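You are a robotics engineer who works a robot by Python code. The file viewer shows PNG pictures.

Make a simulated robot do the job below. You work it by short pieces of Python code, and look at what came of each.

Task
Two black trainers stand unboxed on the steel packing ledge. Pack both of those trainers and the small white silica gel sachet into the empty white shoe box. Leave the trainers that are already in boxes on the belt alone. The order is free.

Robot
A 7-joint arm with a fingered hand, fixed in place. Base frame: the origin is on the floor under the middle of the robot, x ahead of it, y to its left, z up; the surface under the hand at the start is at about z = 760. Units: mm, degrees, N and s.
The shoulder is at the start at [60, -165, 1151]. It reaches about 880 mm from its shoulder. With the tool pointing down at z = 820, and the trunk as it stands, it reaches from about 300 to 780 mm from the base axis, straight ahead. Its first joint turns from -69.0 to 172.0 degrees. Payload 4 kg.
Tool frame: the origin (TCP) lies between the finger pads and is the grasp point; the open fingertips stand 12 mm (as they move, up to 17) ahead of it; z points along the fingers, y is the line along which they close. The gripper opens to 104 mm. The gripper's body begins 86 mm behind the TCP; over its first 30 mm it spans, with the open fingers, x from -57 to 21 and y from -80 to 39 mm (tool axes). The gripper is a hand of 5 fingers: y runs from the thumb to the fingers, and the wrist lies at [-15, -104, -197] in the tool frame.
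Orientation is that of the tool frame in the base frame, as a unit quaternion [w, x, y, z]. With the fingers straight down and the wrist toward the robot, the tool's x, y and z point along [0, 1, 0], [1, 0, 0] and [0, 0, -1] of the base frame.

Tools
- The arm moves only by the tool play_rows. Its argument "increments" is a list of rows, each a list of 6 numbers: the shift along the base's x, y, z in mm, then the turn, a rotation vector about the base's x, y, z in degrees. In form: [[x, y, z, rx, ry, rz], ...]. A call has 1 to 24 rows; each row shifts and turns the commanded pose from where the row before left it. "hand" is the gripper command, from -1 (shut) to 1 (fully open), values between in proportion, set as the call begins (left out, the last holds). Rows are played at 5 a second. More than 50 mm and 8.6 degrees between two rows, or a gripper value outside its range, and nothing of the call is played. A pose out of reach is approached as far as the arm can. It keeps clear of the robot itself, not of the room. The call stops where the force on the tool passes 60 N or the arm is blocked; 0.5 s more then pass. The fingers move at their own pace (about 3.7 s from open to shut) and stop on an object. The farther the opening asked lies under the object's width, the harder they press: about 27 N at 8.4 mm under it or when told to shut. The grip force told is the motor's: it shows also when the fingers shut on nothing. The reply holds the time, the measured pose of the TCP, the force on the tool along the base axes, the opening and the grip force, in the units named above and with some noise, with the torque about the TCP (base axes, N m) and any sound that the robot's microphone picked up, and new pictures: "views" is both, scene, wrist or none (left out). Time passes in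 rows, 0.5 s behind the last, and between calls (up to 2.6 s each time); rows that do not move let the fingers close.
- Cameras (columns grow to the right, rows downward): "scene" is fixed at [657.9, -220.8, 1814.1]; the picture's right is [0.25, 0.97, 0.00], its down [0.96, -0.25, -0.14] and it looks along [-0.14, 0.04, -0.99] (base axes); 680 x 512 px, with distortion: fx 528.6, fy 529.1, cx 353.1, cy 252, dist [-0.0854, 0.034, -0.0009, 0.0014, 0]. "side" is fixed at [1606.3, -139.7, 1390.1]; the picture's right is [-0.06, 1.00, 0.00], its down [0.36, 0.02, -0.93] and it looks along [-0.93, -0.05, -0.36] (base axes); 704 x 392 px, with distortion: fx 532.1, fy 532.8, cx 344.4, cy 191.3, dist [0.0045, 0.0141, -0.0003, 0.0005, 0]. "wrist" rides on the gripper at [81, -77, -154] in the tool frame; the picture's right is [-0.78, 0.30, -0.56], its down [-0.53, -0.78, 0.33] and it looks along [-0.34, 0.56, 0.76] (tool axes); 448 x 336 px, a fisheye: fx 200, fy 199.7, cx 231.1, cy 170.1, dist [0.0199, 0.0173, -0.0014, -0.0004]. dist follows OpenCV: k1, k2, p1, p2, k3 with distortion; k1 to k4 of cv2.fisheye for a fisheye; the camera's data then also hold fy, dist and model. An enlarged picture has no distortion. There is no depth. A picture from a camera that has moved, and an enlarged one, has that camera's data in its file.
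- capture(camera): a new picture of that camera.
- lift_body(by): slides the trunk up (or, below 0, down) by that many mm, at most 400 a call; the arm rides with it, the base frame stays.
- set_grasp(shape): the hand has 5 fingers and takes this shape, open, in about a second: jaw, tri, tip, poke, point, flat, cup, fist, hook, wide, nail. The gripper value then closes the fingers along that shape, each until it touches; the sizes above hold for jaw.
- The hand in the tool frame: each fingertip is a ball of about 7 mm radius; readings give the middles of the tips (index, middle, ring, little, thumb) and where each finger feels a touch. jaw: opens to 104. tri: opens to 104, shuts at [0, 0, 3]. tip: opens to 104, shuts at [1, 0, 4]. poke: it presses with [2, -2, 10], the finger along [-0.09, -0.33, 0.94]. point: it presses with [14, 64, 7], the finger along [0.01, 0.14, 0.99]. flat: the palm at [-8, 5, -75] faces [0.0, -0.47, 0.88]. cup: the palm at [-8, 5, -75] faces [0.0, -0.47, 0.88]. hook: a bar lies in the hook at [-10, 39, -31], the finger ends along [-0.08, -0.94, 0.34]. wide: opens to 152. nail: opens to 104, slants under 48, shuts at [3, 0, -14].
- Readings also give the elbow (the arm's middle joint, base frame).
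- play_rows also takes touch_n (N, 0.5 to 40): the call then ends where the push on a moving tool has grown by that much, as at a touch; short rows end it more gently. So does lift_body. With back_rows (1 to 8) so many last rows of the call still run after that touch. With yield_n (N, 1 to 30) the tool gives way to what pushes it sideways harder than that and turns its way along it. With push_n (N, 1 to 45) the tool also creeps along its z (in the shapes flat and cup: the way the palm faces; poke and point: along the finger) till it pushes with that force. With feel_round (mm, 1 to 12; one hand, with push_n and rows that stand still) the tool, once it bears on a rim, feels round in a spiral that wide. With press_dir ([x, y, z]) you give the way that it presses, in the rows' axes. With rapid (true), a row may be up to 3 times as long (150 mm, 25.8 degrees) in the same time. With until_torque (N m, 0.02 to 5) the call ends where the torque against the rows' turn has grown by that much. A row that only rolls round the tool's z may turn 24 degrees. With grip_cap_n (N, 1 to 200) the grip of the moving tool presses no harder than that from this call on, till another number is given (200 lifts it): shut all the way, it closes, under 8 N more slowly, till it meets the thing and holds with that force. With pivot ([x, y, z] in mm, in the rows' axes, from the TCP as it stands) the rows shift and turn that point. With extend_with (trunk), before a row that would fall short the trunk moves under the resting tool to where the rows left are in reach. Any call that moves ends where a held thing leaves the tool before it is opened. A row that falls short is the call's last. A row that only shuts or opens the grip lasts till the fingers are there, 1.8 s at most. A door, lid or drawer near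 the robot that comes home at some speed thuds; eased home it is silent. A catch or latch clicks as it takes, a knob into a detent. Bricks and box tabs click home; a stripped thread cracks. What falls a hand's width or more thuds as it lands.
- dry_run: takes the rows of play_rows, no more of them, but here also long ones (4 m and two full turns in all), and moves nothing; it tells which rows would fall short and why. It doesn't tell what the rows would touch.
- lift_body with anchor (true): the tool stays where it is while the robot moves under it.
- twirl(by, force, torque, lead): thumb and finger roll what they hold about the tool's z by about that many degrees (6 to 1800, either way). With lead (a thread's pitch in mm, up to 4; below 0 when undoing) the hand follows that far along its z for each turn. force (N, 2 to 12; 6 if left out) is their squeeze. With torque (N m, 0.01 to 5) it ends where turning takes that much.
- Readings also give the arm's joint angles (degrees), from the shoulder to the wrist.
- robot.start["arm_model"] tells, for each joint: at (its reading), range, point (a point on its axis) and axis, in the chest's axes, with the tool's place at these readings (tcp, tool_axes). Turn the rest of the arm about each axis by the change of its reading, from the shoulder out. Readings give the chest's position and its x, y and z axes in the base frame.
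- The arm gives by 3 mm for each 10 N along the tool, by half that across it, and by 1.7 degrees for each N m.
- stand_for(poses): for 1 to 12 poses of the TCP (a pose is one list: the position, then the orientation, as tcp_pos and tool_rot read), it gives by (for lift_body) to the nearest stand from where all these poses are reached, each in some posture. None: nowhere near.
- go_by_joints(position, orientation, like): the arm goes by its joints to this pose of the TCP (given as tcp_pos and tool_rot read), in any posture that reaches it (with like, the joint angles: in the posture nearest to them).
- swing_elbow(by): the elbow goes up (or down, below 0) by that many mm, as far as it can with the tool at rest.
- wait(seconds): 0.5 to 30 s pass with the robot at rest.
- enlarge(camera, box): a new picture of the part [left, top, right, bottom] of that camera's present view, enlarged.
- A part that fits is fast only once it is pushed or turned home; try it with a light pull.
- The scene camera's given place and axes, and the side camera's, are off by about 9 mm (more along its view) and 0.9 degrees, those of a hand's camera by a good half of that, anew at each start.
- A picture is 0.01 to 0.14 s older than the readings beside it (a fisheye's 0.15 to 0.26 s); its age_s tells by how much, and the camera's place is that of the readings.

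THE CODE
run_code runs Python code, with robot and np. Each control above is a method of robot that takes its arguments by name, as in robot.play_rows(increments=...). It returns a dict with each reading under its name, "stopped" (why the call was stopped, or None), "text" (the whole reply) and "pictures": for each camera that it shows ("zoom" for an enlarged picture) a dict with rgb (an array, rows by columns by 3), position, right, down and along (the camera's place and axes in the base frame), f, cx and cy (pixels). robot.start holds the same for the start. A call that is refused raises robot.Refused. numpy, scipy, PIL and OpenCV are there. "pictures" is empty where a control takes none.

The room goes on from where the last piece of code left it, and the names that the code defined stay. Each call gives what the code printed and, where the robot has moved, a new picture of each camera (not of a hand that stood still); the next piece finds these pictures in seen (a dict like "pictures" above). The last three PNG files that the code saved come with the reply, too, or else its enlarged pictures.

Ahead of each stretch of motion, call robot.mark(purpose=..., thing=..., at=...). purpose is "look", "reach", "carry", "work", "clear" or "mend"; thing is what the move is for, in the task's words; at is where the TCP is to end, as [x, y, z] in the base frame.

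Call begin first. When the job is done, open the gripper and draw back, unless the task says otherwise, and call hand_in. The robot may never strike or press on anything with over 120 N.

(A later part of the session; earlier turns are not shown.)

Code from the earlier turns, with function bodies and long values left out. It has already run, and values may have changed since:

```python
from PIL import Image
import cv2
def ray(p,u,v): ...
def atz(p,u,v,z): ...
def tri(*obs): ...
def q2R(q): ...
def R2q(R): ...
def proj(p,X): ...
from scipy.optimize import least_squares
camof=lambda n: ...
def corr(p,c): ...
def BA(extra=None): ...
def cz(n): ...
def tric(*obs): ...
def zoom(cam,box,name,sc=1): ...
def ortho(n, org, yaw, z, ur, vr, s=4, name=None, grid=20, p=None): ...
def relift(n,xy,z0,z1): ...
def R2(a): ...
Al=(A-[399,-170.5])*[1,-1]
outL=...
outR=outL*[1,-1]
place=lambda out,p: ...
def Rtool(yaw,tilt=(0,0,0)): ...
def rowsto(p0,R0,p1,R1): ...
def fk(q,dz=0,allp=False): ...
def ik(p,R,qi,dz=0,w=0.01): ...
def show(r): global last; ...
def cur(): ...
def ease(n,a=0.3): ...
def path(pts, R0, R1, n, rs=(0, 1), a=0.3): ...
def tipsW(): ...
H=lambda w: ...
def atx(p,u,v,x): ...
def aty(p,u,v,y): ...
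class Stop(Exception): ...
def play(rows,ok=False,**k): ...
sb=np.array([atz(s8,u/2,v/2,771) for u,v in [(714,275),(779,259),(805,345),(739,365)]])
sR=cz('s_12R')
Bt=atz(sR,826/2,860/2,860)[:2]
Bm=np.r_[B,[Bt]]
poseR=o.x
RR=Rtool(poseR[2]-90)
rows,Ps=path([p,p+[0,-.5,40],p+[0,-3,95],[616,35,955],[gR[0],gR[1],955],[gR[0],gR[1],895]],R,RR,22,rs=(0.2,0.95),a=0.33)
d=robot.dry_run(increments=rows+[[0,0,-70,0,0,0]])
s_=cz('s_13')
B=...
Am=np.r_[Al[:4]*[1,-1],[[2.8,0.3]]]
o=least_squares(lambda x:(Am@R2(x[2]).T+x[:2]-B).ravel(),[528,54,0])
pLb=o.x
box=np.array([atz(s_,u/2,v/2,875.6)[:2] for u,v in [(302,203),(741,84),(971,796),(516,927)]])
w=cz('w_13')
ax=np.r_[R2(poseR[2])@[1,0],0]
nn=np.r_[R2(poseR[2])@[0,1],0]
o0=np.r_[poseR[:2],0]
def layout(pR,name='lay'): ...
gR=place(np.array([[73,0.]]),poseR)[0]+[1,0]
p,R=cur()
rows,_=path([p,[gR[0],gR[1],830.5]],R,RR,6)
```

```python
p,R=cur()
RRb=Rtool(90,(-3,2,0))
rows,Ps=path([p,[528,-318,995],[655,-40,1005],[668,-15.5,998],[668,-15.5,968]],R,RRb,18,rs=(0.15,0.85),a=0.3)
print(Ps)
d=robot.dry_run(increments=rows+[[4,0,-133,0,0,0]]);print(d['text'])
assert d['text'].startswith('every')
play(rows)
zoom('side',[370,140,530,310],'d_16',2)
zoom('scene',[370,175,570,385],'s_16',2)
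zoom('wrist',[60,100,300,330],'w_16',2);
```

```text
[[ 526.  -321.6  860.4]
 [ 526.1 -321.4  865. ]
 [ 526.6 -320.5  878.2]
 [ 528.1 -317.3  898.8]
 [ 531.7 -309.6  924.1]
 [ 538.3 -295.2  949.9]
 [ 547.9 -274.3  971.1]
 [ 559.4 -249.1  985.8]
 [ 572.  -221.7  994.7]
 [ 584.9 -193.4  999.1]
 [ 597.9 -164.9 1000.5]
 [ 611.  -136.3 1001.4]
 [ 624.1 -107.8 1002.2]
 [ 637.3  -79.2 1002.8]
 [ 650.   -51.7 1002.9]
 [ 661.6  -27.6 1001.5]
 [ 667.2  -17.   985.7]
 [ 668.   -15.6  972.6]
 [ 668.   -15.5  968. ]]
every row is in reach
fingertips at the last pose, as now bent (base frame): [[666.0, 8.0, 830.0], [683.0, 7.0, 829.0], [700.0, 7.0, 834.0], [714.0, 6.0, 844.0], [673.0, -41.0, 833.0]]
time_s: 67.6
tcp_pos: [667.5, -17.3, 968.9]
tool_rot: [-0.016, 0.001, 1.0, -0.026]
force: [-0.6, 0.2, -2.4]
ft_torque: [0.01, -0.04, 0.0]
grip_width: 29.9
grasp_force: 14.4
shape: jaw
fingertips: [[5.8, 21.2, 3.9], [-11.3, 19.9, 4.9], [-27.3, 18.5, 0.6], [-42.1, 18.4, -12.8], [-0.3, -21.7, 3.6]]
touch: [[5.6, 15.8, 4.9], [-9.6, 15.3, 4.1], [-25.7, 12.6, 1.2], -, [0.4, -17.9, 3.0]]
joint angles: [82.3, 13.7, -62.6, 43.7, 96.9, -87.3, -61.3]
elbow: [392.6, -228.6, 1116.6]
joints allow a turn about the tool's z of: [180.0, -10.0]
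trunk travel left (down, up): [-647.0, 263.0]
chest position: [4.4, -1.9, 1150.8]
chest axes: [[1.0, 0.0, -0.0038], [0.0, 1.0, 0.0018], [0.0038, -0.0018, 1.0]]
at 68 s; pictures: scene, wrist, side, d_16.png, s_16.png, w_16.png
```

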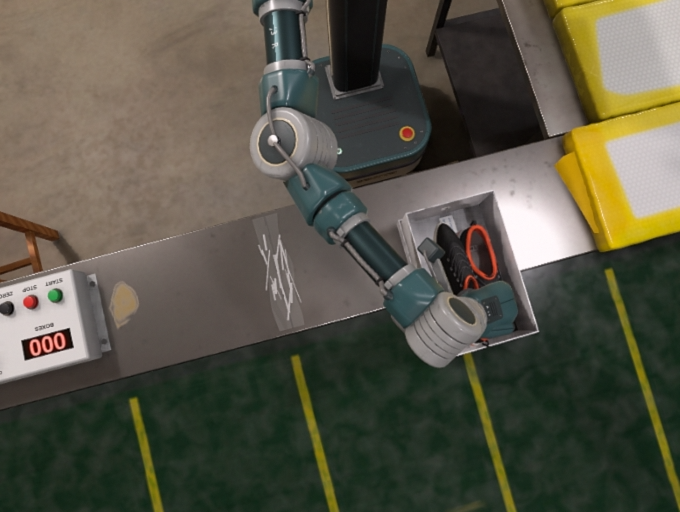

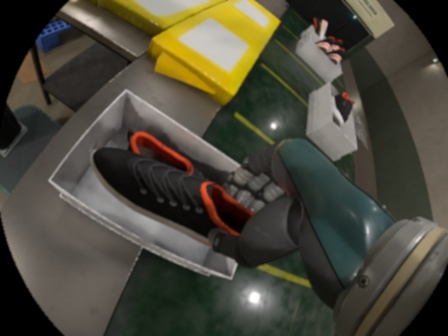

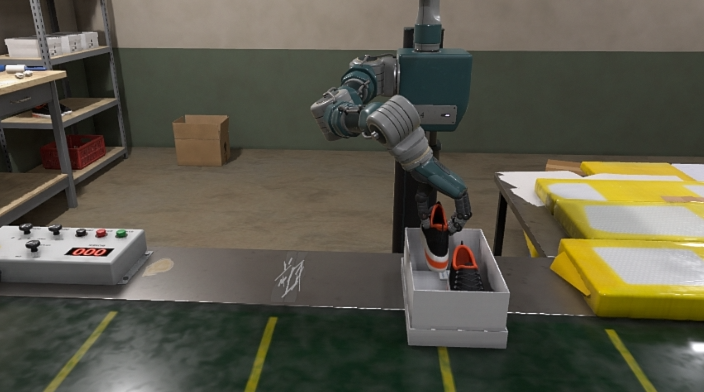

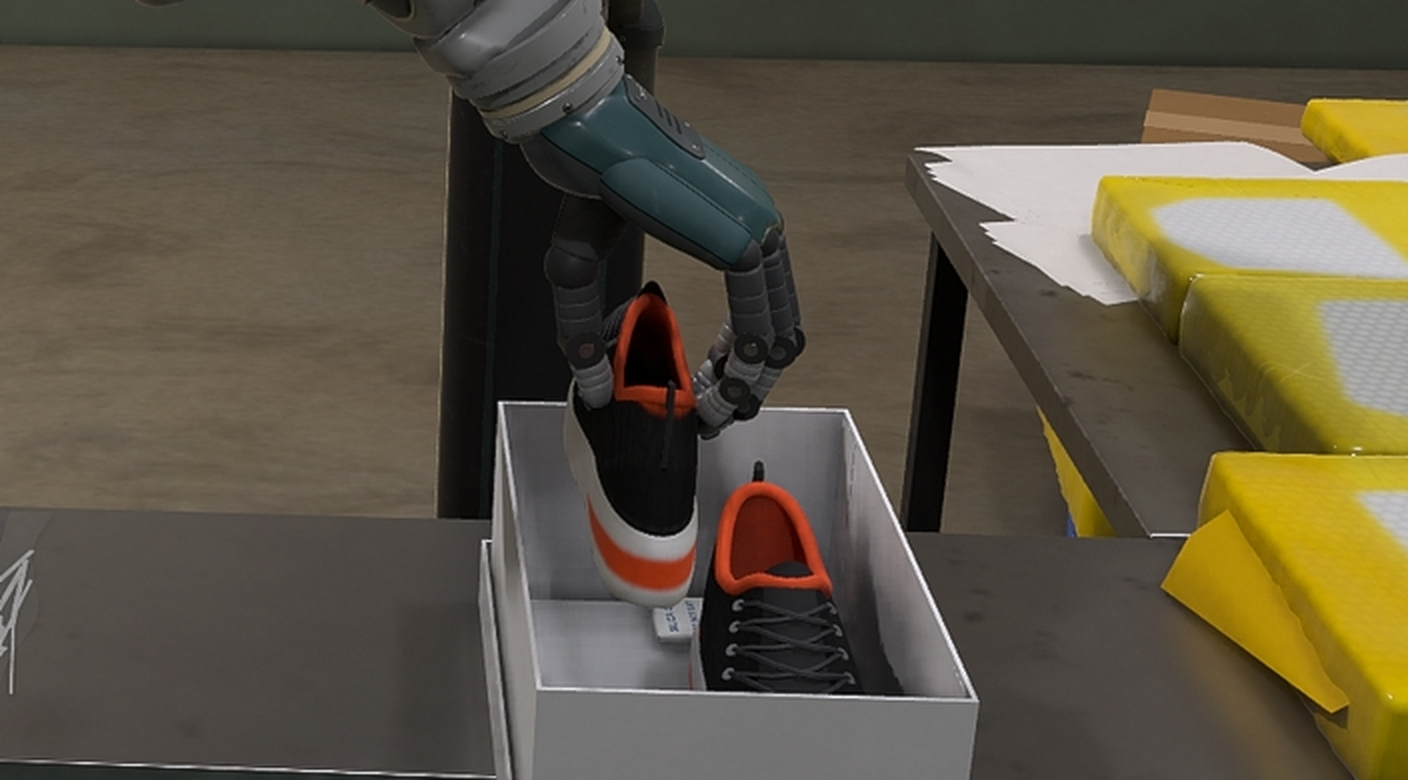

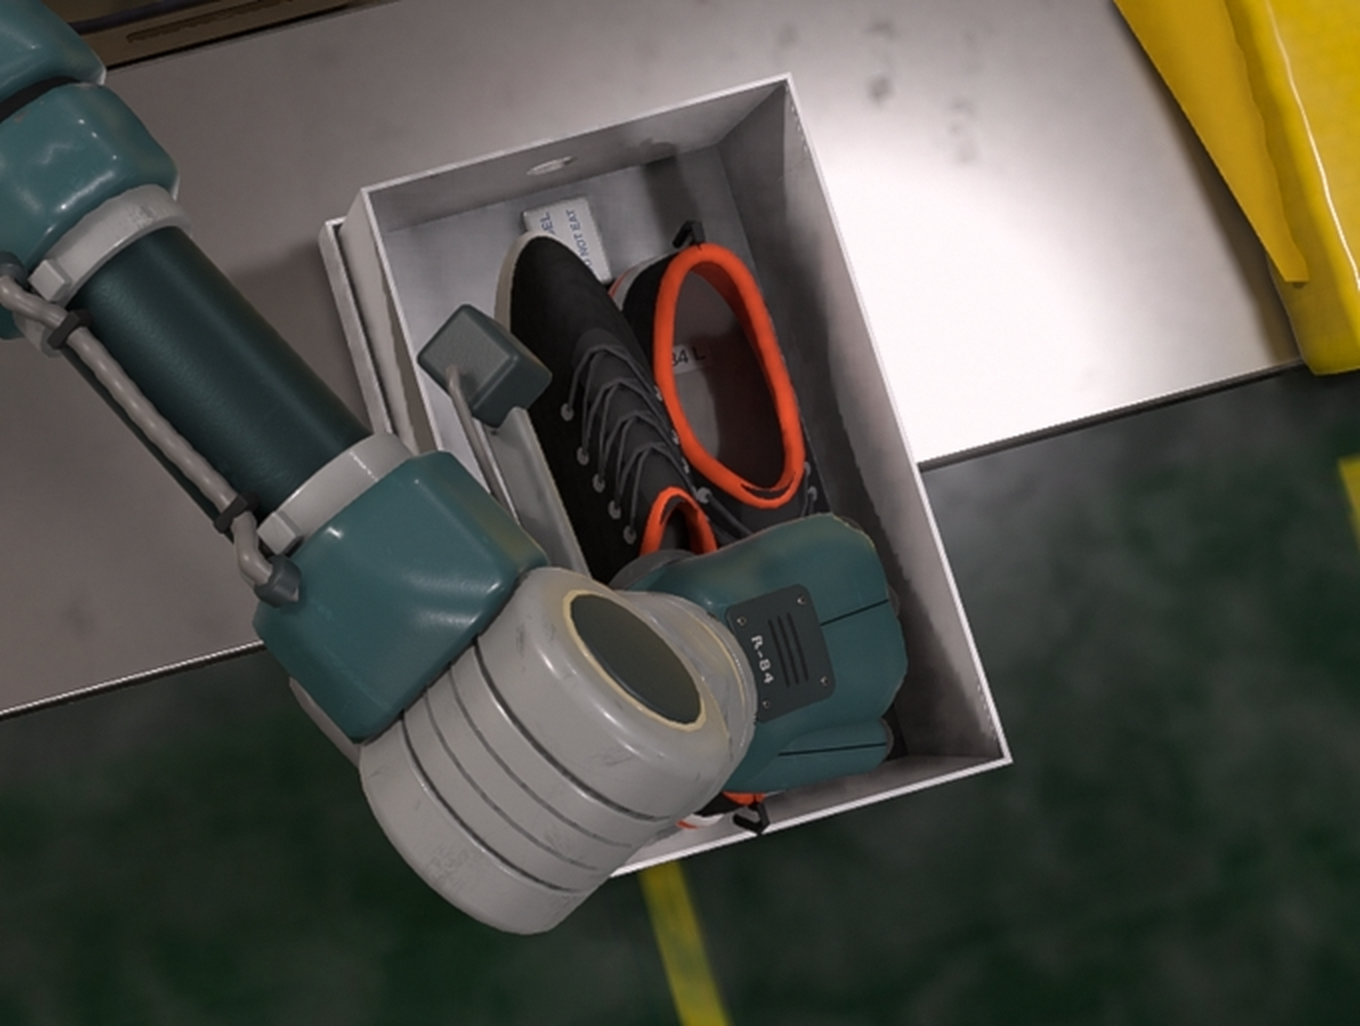

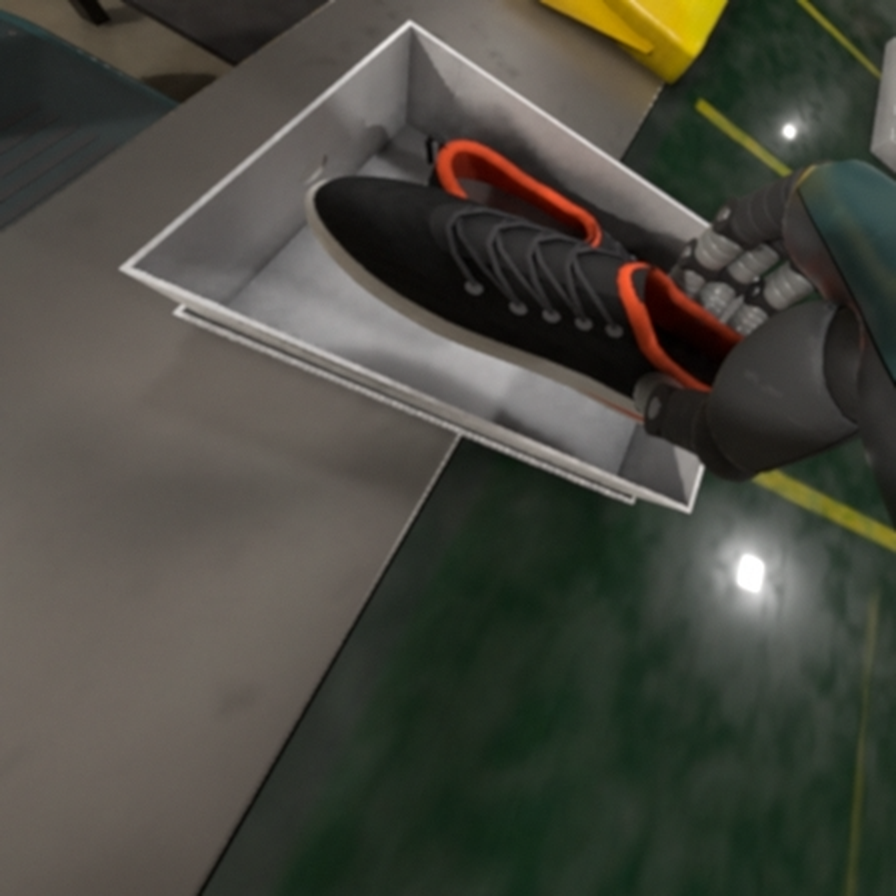

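```python
d=cz('d_16');s_=cz('s_16');w=cz('w_16')
print('tab top',tric(('s_16',763/2,824/2),('d_16',671/2,385/2)))
print('tab bottom',tric(('s_16',738/2,822/2),('d_16',664/2,468/2)))
print('toe',tric(('s_16',530/2,234/2),('w_16',320/2,187/2)))
print('eye1',tric(('s_16',567/2,411/2),('w_16',473/2,288/2)),'eye5',tric(('s_16',630/2,535/2),('w_16',615/2,330/2)))
print('collar front',tric(('s_16',673/2,490/2),('w_16',626/2,270/2)))
print('heel bottom',atx(d,650/2,607/2,730),'heel sole top',atx(d,660/2,537/2,738),[atx(d,u/2,v/2,705) for u,v in [(592,530),(697,540)]])
print('thumb',[atx(d,u/2,v/2,666) for u,v in [(545,265),(555,310),(560,350)]],'fing',[atx(d,u/2,v/2,680) for u,v in [(805,340),(762,405)]])
print('rim',atz(w,410/2,23/2,875.6),atz(w,128/2,268/2,875.6),atz(w,688/2,508/2,875.6))
```

```text
tab top (array([ 738.7,  -20.3, 1001. ]), array([0.2, 0.2]))
tab bottom (array([739.3, -20.3, 966.4]), array([0.7, 0.7]))
toe (array([523.9, -19.5, 920.8]), array([0.9, 0.9]))
eye1 (array([591.3, -32.2, 949.2]), array([0.4, 0.4])) eye5 (array([638.7, -29.6, 977.8]), array([0.1, 0.1]))
collar front (array([628.6, -15.3, 993.8]), array([0.1, 0.1]))
heel bottom [730.  -21.4 900.2] heel sole top [738.  -20.5 935.8] [array([705. , -43.2, 920.9]), array([705. ,  -0.8, 917.5])]
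thumb [array([ 666. ,  -64. , 1020.6]), array([ 666. ,  -59. , 1000.9]), array([666. , -56.1, 983.1])] fing [array([680. ,  40.2, 995.7]), array([680. ,  25.3, 966.6])]
rim [482.  101.3 875.6] [483.4 -67.8 875.6] [752.8 -65.4 875.6]
at 68 s; pictures: none, as the robot has not moved
```

```python
p,R=cur()
RRb=Rtool(91,(-3,4,0))
rows,_=path([[668,-16,968.5],[669,-15,900],[671,-14.5,850]],R,RRb,9,rs=(0,0.7))
d=robot.dry_run(increments=rows+[[0,0,-17,0,0,0]]);print(d['text'])
assert d['text'].startswith('every')
play(rows)
play([[0,0,-5,0,0,0],[0,0,-5,0,0,0],[0,0,-3,0,0,0],[0,0,-2,0,0,0],[0,0,-2,0,0,0]],ok=True,touch_n=3)
zoom('side',[370,170,530,340],'d_17',2)
zoom('scene',[370,175,570,385],'s_17',2)
zoom('wrist',[40,80,300,330],'w_17',2);
```

```text
every row is in reach
fingertips at the last pose, as now bent (base frame): [[664.0, 7.0, 828.0], [681.0, 6.0, 826.0], [697.0, 5.0, 829.0], [713.0, 5.0, 840.0], [671.0, -36.0, 830.0]]
time_s: 69.8
tcp_pos: [672.3, -11.4, 848.9]
tool_rot: [-0.038, -0.008, 0.999, -0.027]
force: [-0.3, 0.1, -1.1]
ft_torque: [0.03, -0.02, 0.0]
grip_width: 29.8
grasp_force: 13.8
shape: jaw
fingertips: [[5.8, 21.2, 3.9], [-11.2, 19.5, 3.2], [-27.3, 18.5, 0.6], [-42.1, 18.4, -12.8], [0.3, -23.0, 3.9]]
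touch: [[6.5, 16.1, 5.0], [-9.5, 14.8, 4.5], [-27.0, 12.4, 0.6], -, [0.2, -16.6, 2.8]]
joint angles: [74.8, 6.8, -62.1, 28.3, 93.8, -82.4, -74.3]
elbow: [390.2, -188.0, 1069.1]
joints allow a turn about the tool's z of: [170.0, 0.0]
trunk travel left (down, up): [-647.0, 263.0]
chest position: [4.5, -1.6, 1150.8]
chest axes: [[1.0, 0.0, -0.0039], [0.0, 1.0, 0.0015], [0.0039, -0.0015, 1.0]]
time_s: 71.2
tcp_pos: [672.8, -12.2, 838.7]
tool_rot: [-0.038, -0.008, 0.999, -0.027]
force: [-0.4, -0.6, -0.2]
ft_torque: [0.02, -0.04, 0.02]
grip_width: 30.2
grasp_force: 14.1
shape: jaw
fingertips: [[6.9, 20.5, 2.7], [-11.3, 19.6, 4.3], [-27.3, 18.5, 0.6], [-42.1, 18.4, -12.8], [-0.1, -23.2, 1.2]]
touch: [[6.1, 15.8, 4.9], [-9.2, 15.1, 3.7], [-27.1, 13.0, 0.8], -, [-0.3, -17.0, 3.8]]
joint angles: [74.3, 5.9, -61.8, 26.1, 93.5, -81.8, -75.9]
elbow: [389.0, -184.5, 1068.6]
joints allow a turn about the tool's z of: [170.0, 0.0]
trunk travel left (down, up): [-647.0, 263.0]
chest position: [4.2, -1.6, 1150.8]
chest axes: [[1.0, 0.0, -0.0037], [0.0, 1.0, 0.0014], [0.0037, -0.0014, 1.0]]
stopped in row 5: the force on the tool changed by as much as was asked; the commanded pose now lies on the row's line, as far along as the tool got
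at 71 s; pictures: scene, wrist, side, d_17.png, s_17.png, w_17.png
```

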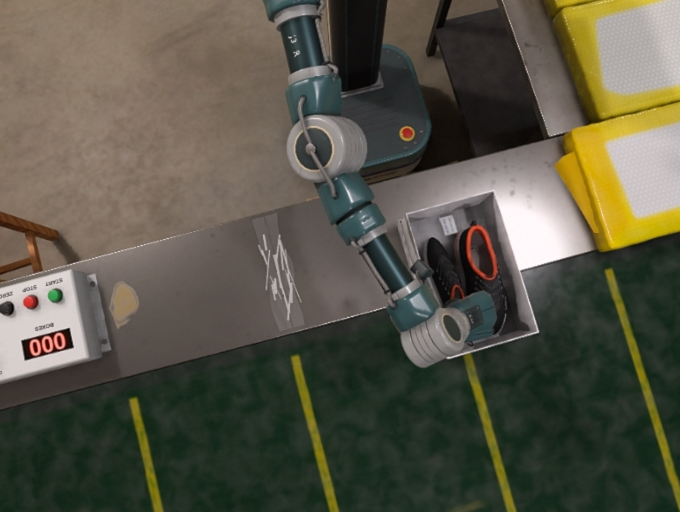

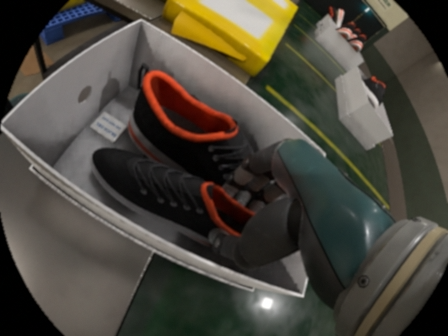

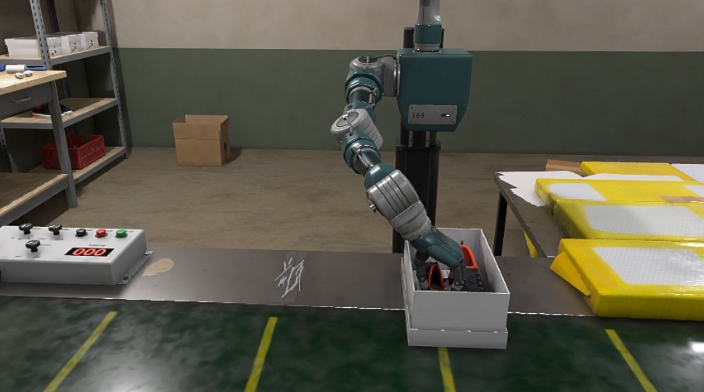

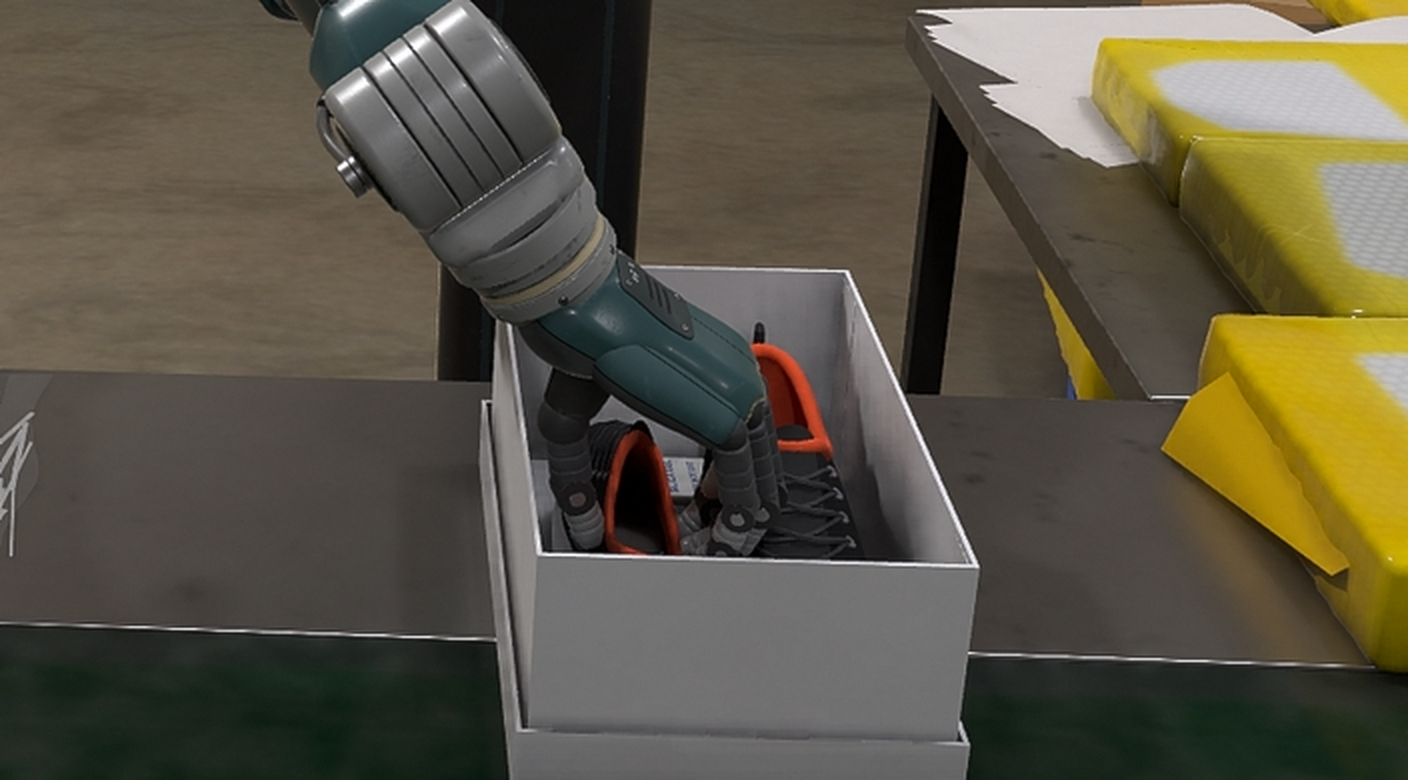

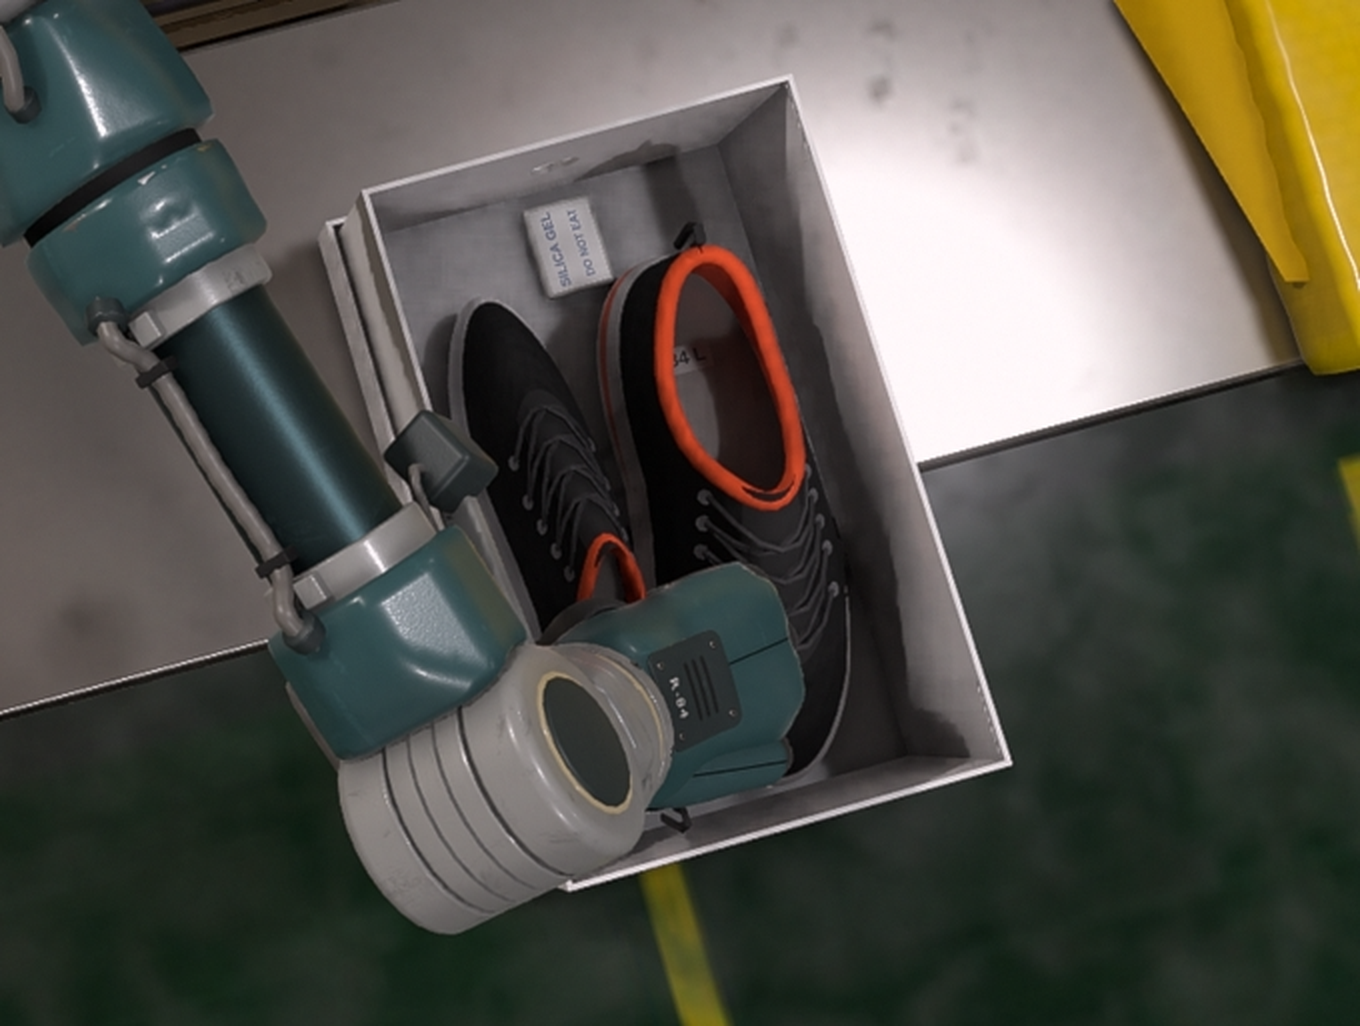

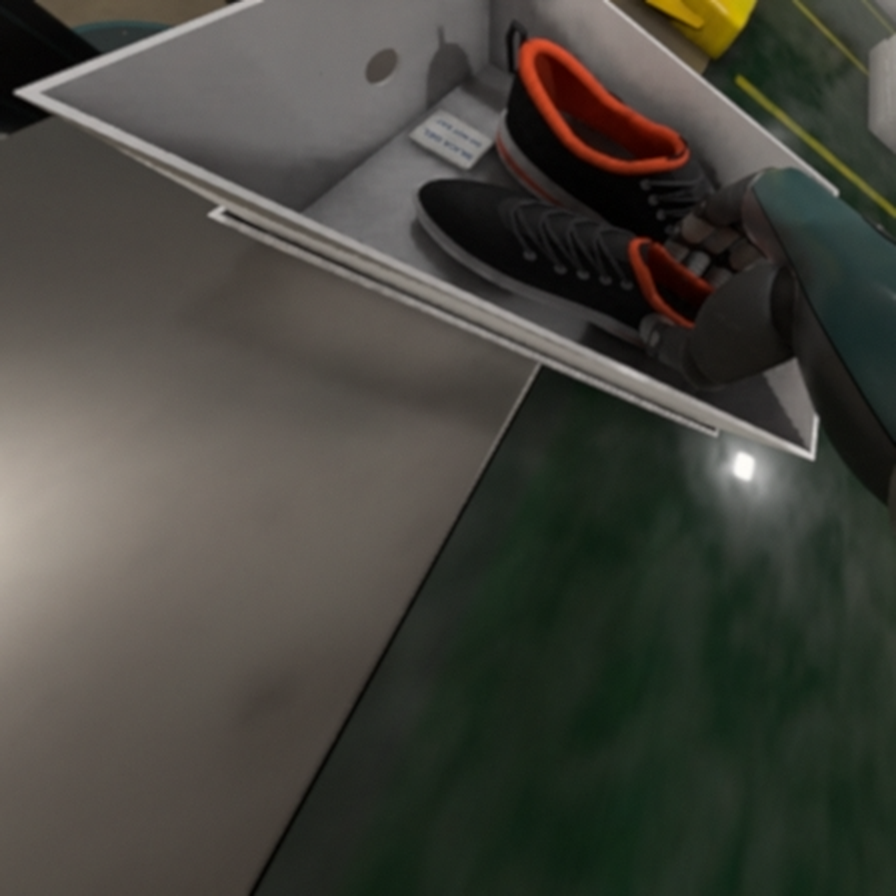

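```python
robot.mark(purpose='clear',thing='right black trainer',at=[600,-60,1010])
play([[0,-0.5,0,0,0,0]]*3+[[0]*6]*3,ok=True,hand=H(58))
print(tipsW())
zoom('side',[370,170,530,340],'d_18',2)
zoom('scene',[370,175,570,385],'s_18',2)
zoom('wrist',[70,60,300,290],'w_18',2);
```

```text
time_s: 73.9
tcp_pos: [671.3, -15.5, 839.8]
tool_rot: [-0.037, -0.009, 0.999, -0.028]
force: [-1.1, 0.5, 0.0]
mean force: [0.5, 1.2, 0.27]
ft_torque: [-0.05, -0.01, 0.01]
grip_width: 61.1
grasp_force: 0.0
shape: jaw
fingertips: [[6.4, 34.9, 3.1], [-11.4, 36.4, 3.8], [-26.1, 37.3, 0.1], [-41.4, 38.7, -11.8], [-0.1, -37.7, 3.6]]
touch: [-, -, -, -, [1.8, -52.3, -18.4]]
joint angles: [74.4, 6.1, -61.8, 26.2, 93.4, -82.1, -75.9]
elbow: [387.1, -181.2, 1067.4]
joints allow a turn about the tool's z of: [170.0, 0.0]
trunk travel left (down, up): [-647.0, 263.0]
chest position: [4.3, -1.5, 1150.8]
chest axes: [[1.0, -0.0001, -0.0037], [0.0001, 1.0, 0.0013], [0.0037, -0.0013, 1.0]]
[[664.   19.1 835.3]
 [681.7  20.8 833.2]
 [696.6  22.1 835.7]
 [712.7  24.5 846.3]
 [671.9 -53.3 838.3]]
at 74 s; pictures: scene, wrist, side, d_18.png, s_18.png, w_18.png
```

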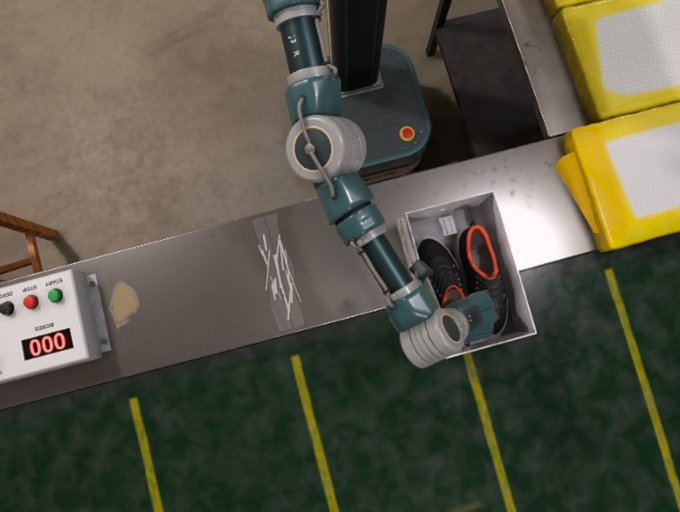

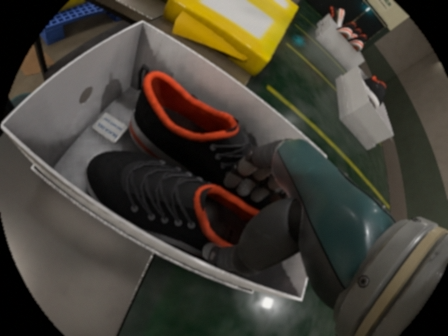

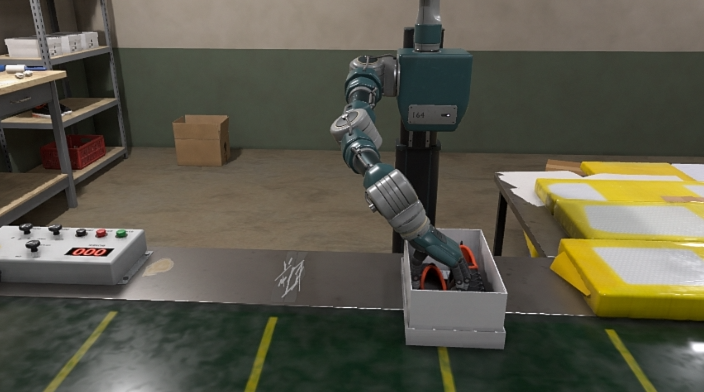

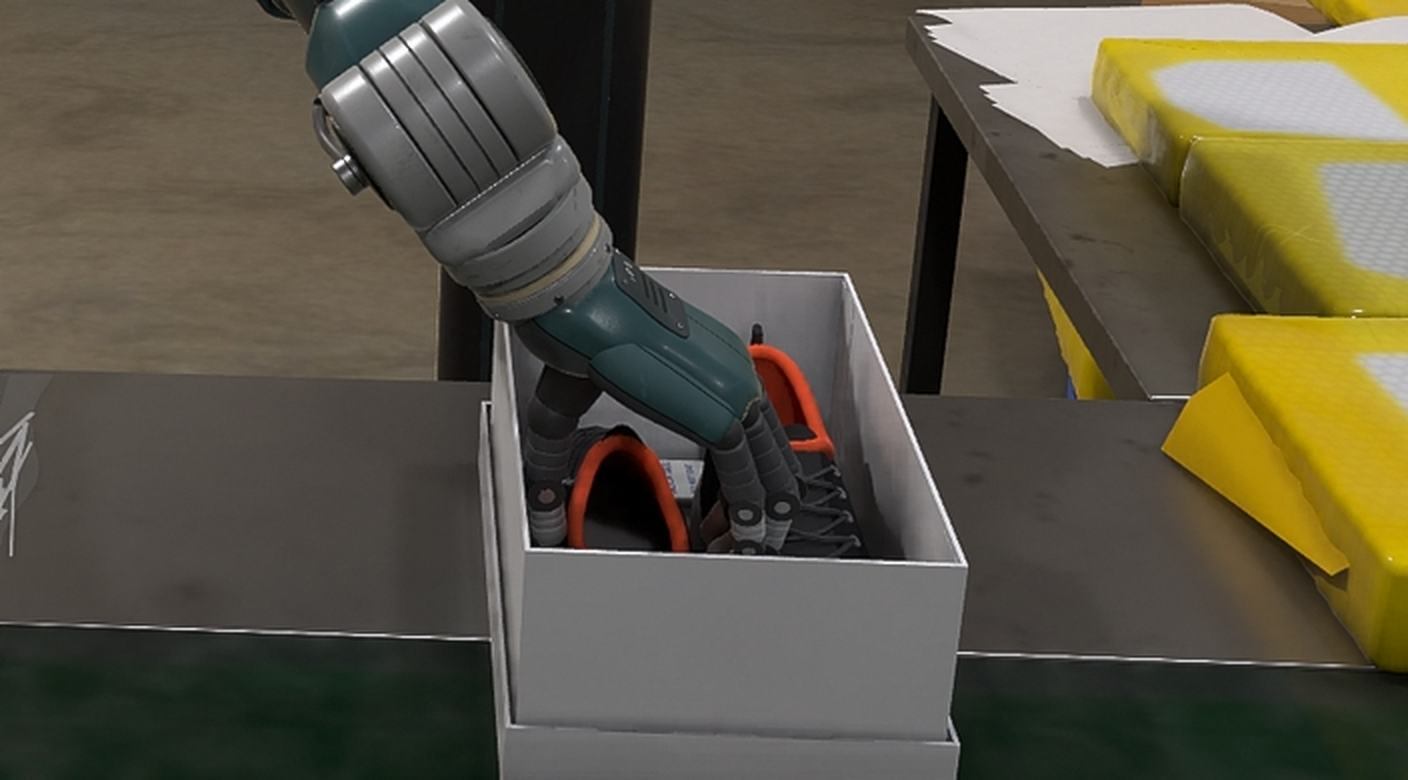

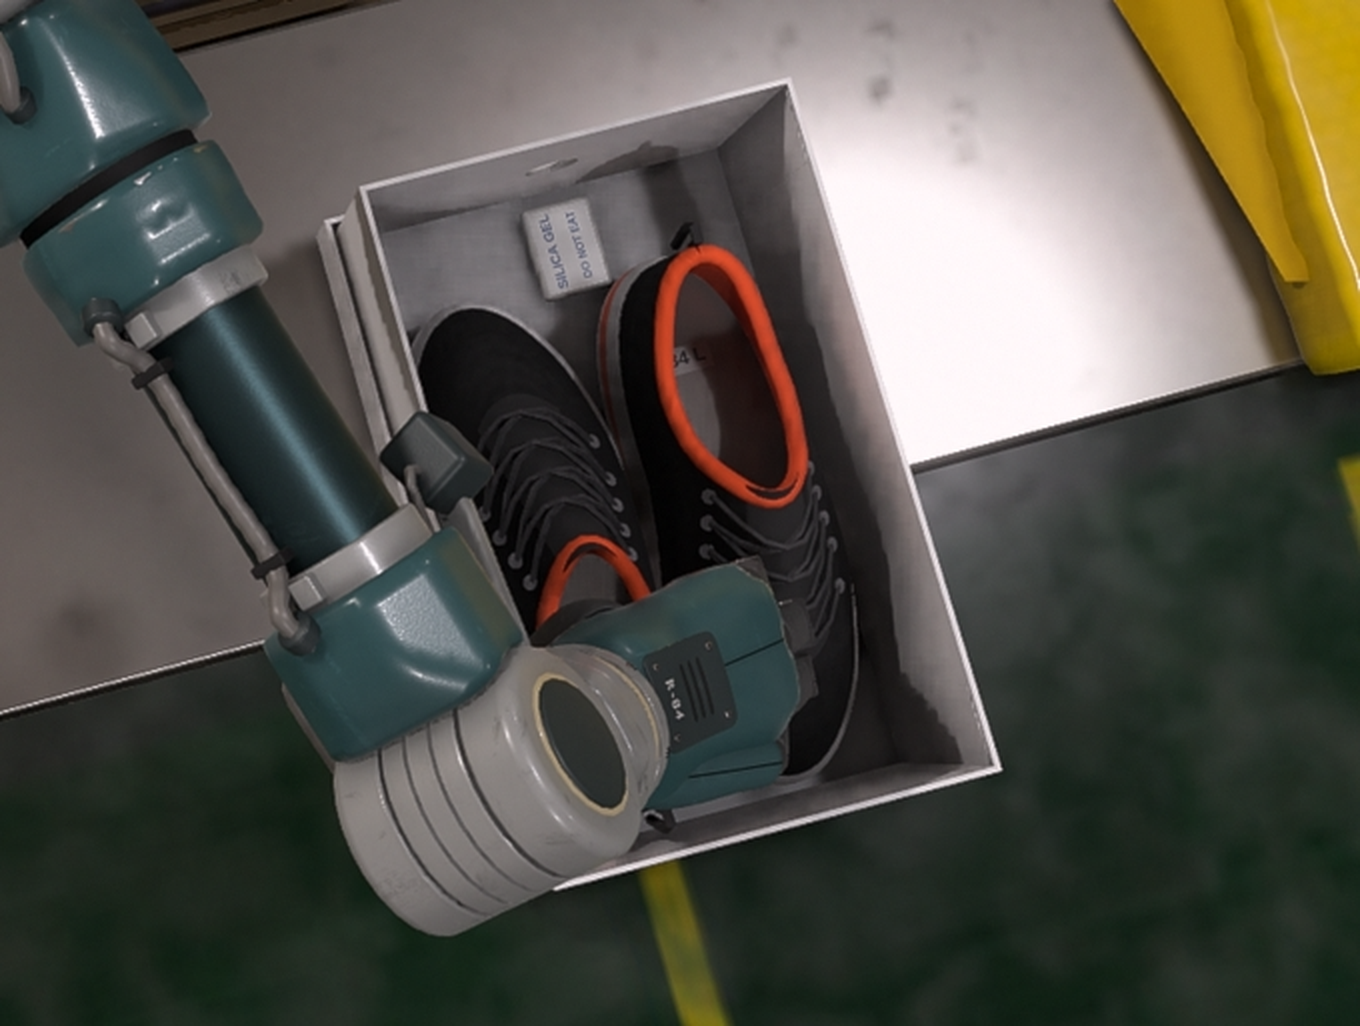

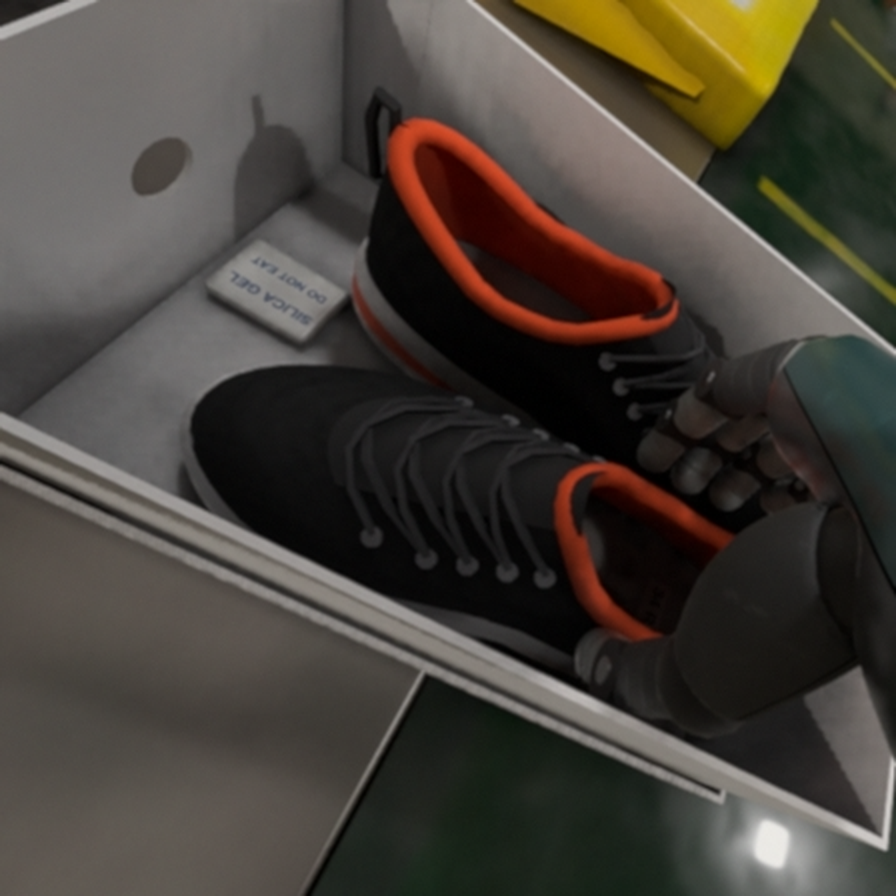

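```python
p,R=cur()
play([[0,1.5,3,0,0,0],[0,1,8,0,0,0],[0,1,14,0,0,0],[-1,1,18,0,0,0],[-2,0,20,0,0,0],[-4,0,18,0,0,0]])
p,R=cur()
rows,_=path([p,[650,-20,1010],[520,-150,1040]],R,Rtool(90),10)
play(rows,hand=1)
zoom('side',[380,210,540,360],'d_19',2)
zoom('scene',[390,175,570,375],'s_19',2)
zoom('wrist',[120,40,380,300],'w_19',2);
```

```text
time_s: 75.7
tcp_pos: [663.4, -10.4, 920.9]
tool_rot: [-0.037, -0.008, 0.999, -0.028]
force: [-0.3, -0.4, -0.5]
ft_torque: [0.02, 0.0, 0.03]
grip_width: 56.9
grasp_force: 0.1
shape: jaw
fingertips: [[6.4, 34.9, 3.1], [-11.4, 36.4, 3.8], [-26.1, 37.3, 0.1], [-41.4, 38.7, -11.8], [0.6, -36.9, 2.9]]
joint angles: [77.9, 10.8, -59.4, 39.4, 92.9, -87.5, -64.7]
elbow: [392.5, -215.8, 1091.4]
joints allow a turn about the tool's z of: [180.0, -10.0]
trunk travel left (down, up): [-647.0, 263.0]
chest position: [4.3, -1.7, 1150.8]
chest axes: [[1.0, 0.0, -0.0038], [0.0, 1.0, 0.0015], [0.0038, -0.0015, 1.0]]
time_s: 78.3
tcp_pos: [520.2, -150.6, 1038.3]
tool_rot: [-0.002, -0.003, 1.0, 0.003]
force: [-0.5, 0.1, 0.2]
ft_torque: [0.0, 0.0, 0.01]
grip_width: 103.3
grasp_force: 0.0
shape: jaw
fingertips: [[5.8, 54.9, 4.1], [-11.4, 59.0, 3.6], [-28.2, 60.3, 1.0], [-42.5, 57.2, -19.6], [-0.9, -59.1, 1.3]]
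joint angles: [72.9, 48.2, -49.4, 92.0, 107.3, -92.8, -45.5]
elbow: [290.9, -407.7, 1093.9]
joints allow a turn about the tool's z of: [230.0, -120.0]
trunk travel left (down, up): [-647.0, 263.0]
chest position: [2.9, -4.1, 1151.8]
chest axes: [[1.0, 0.0001, -0.0028], [-0.0001, 1.0, 0.0029], [0.0028, -0.0029, 1.0]]
at 78 s; pictures: scene, wrist, side, d_19.png, s_19.png, w_19.png
```

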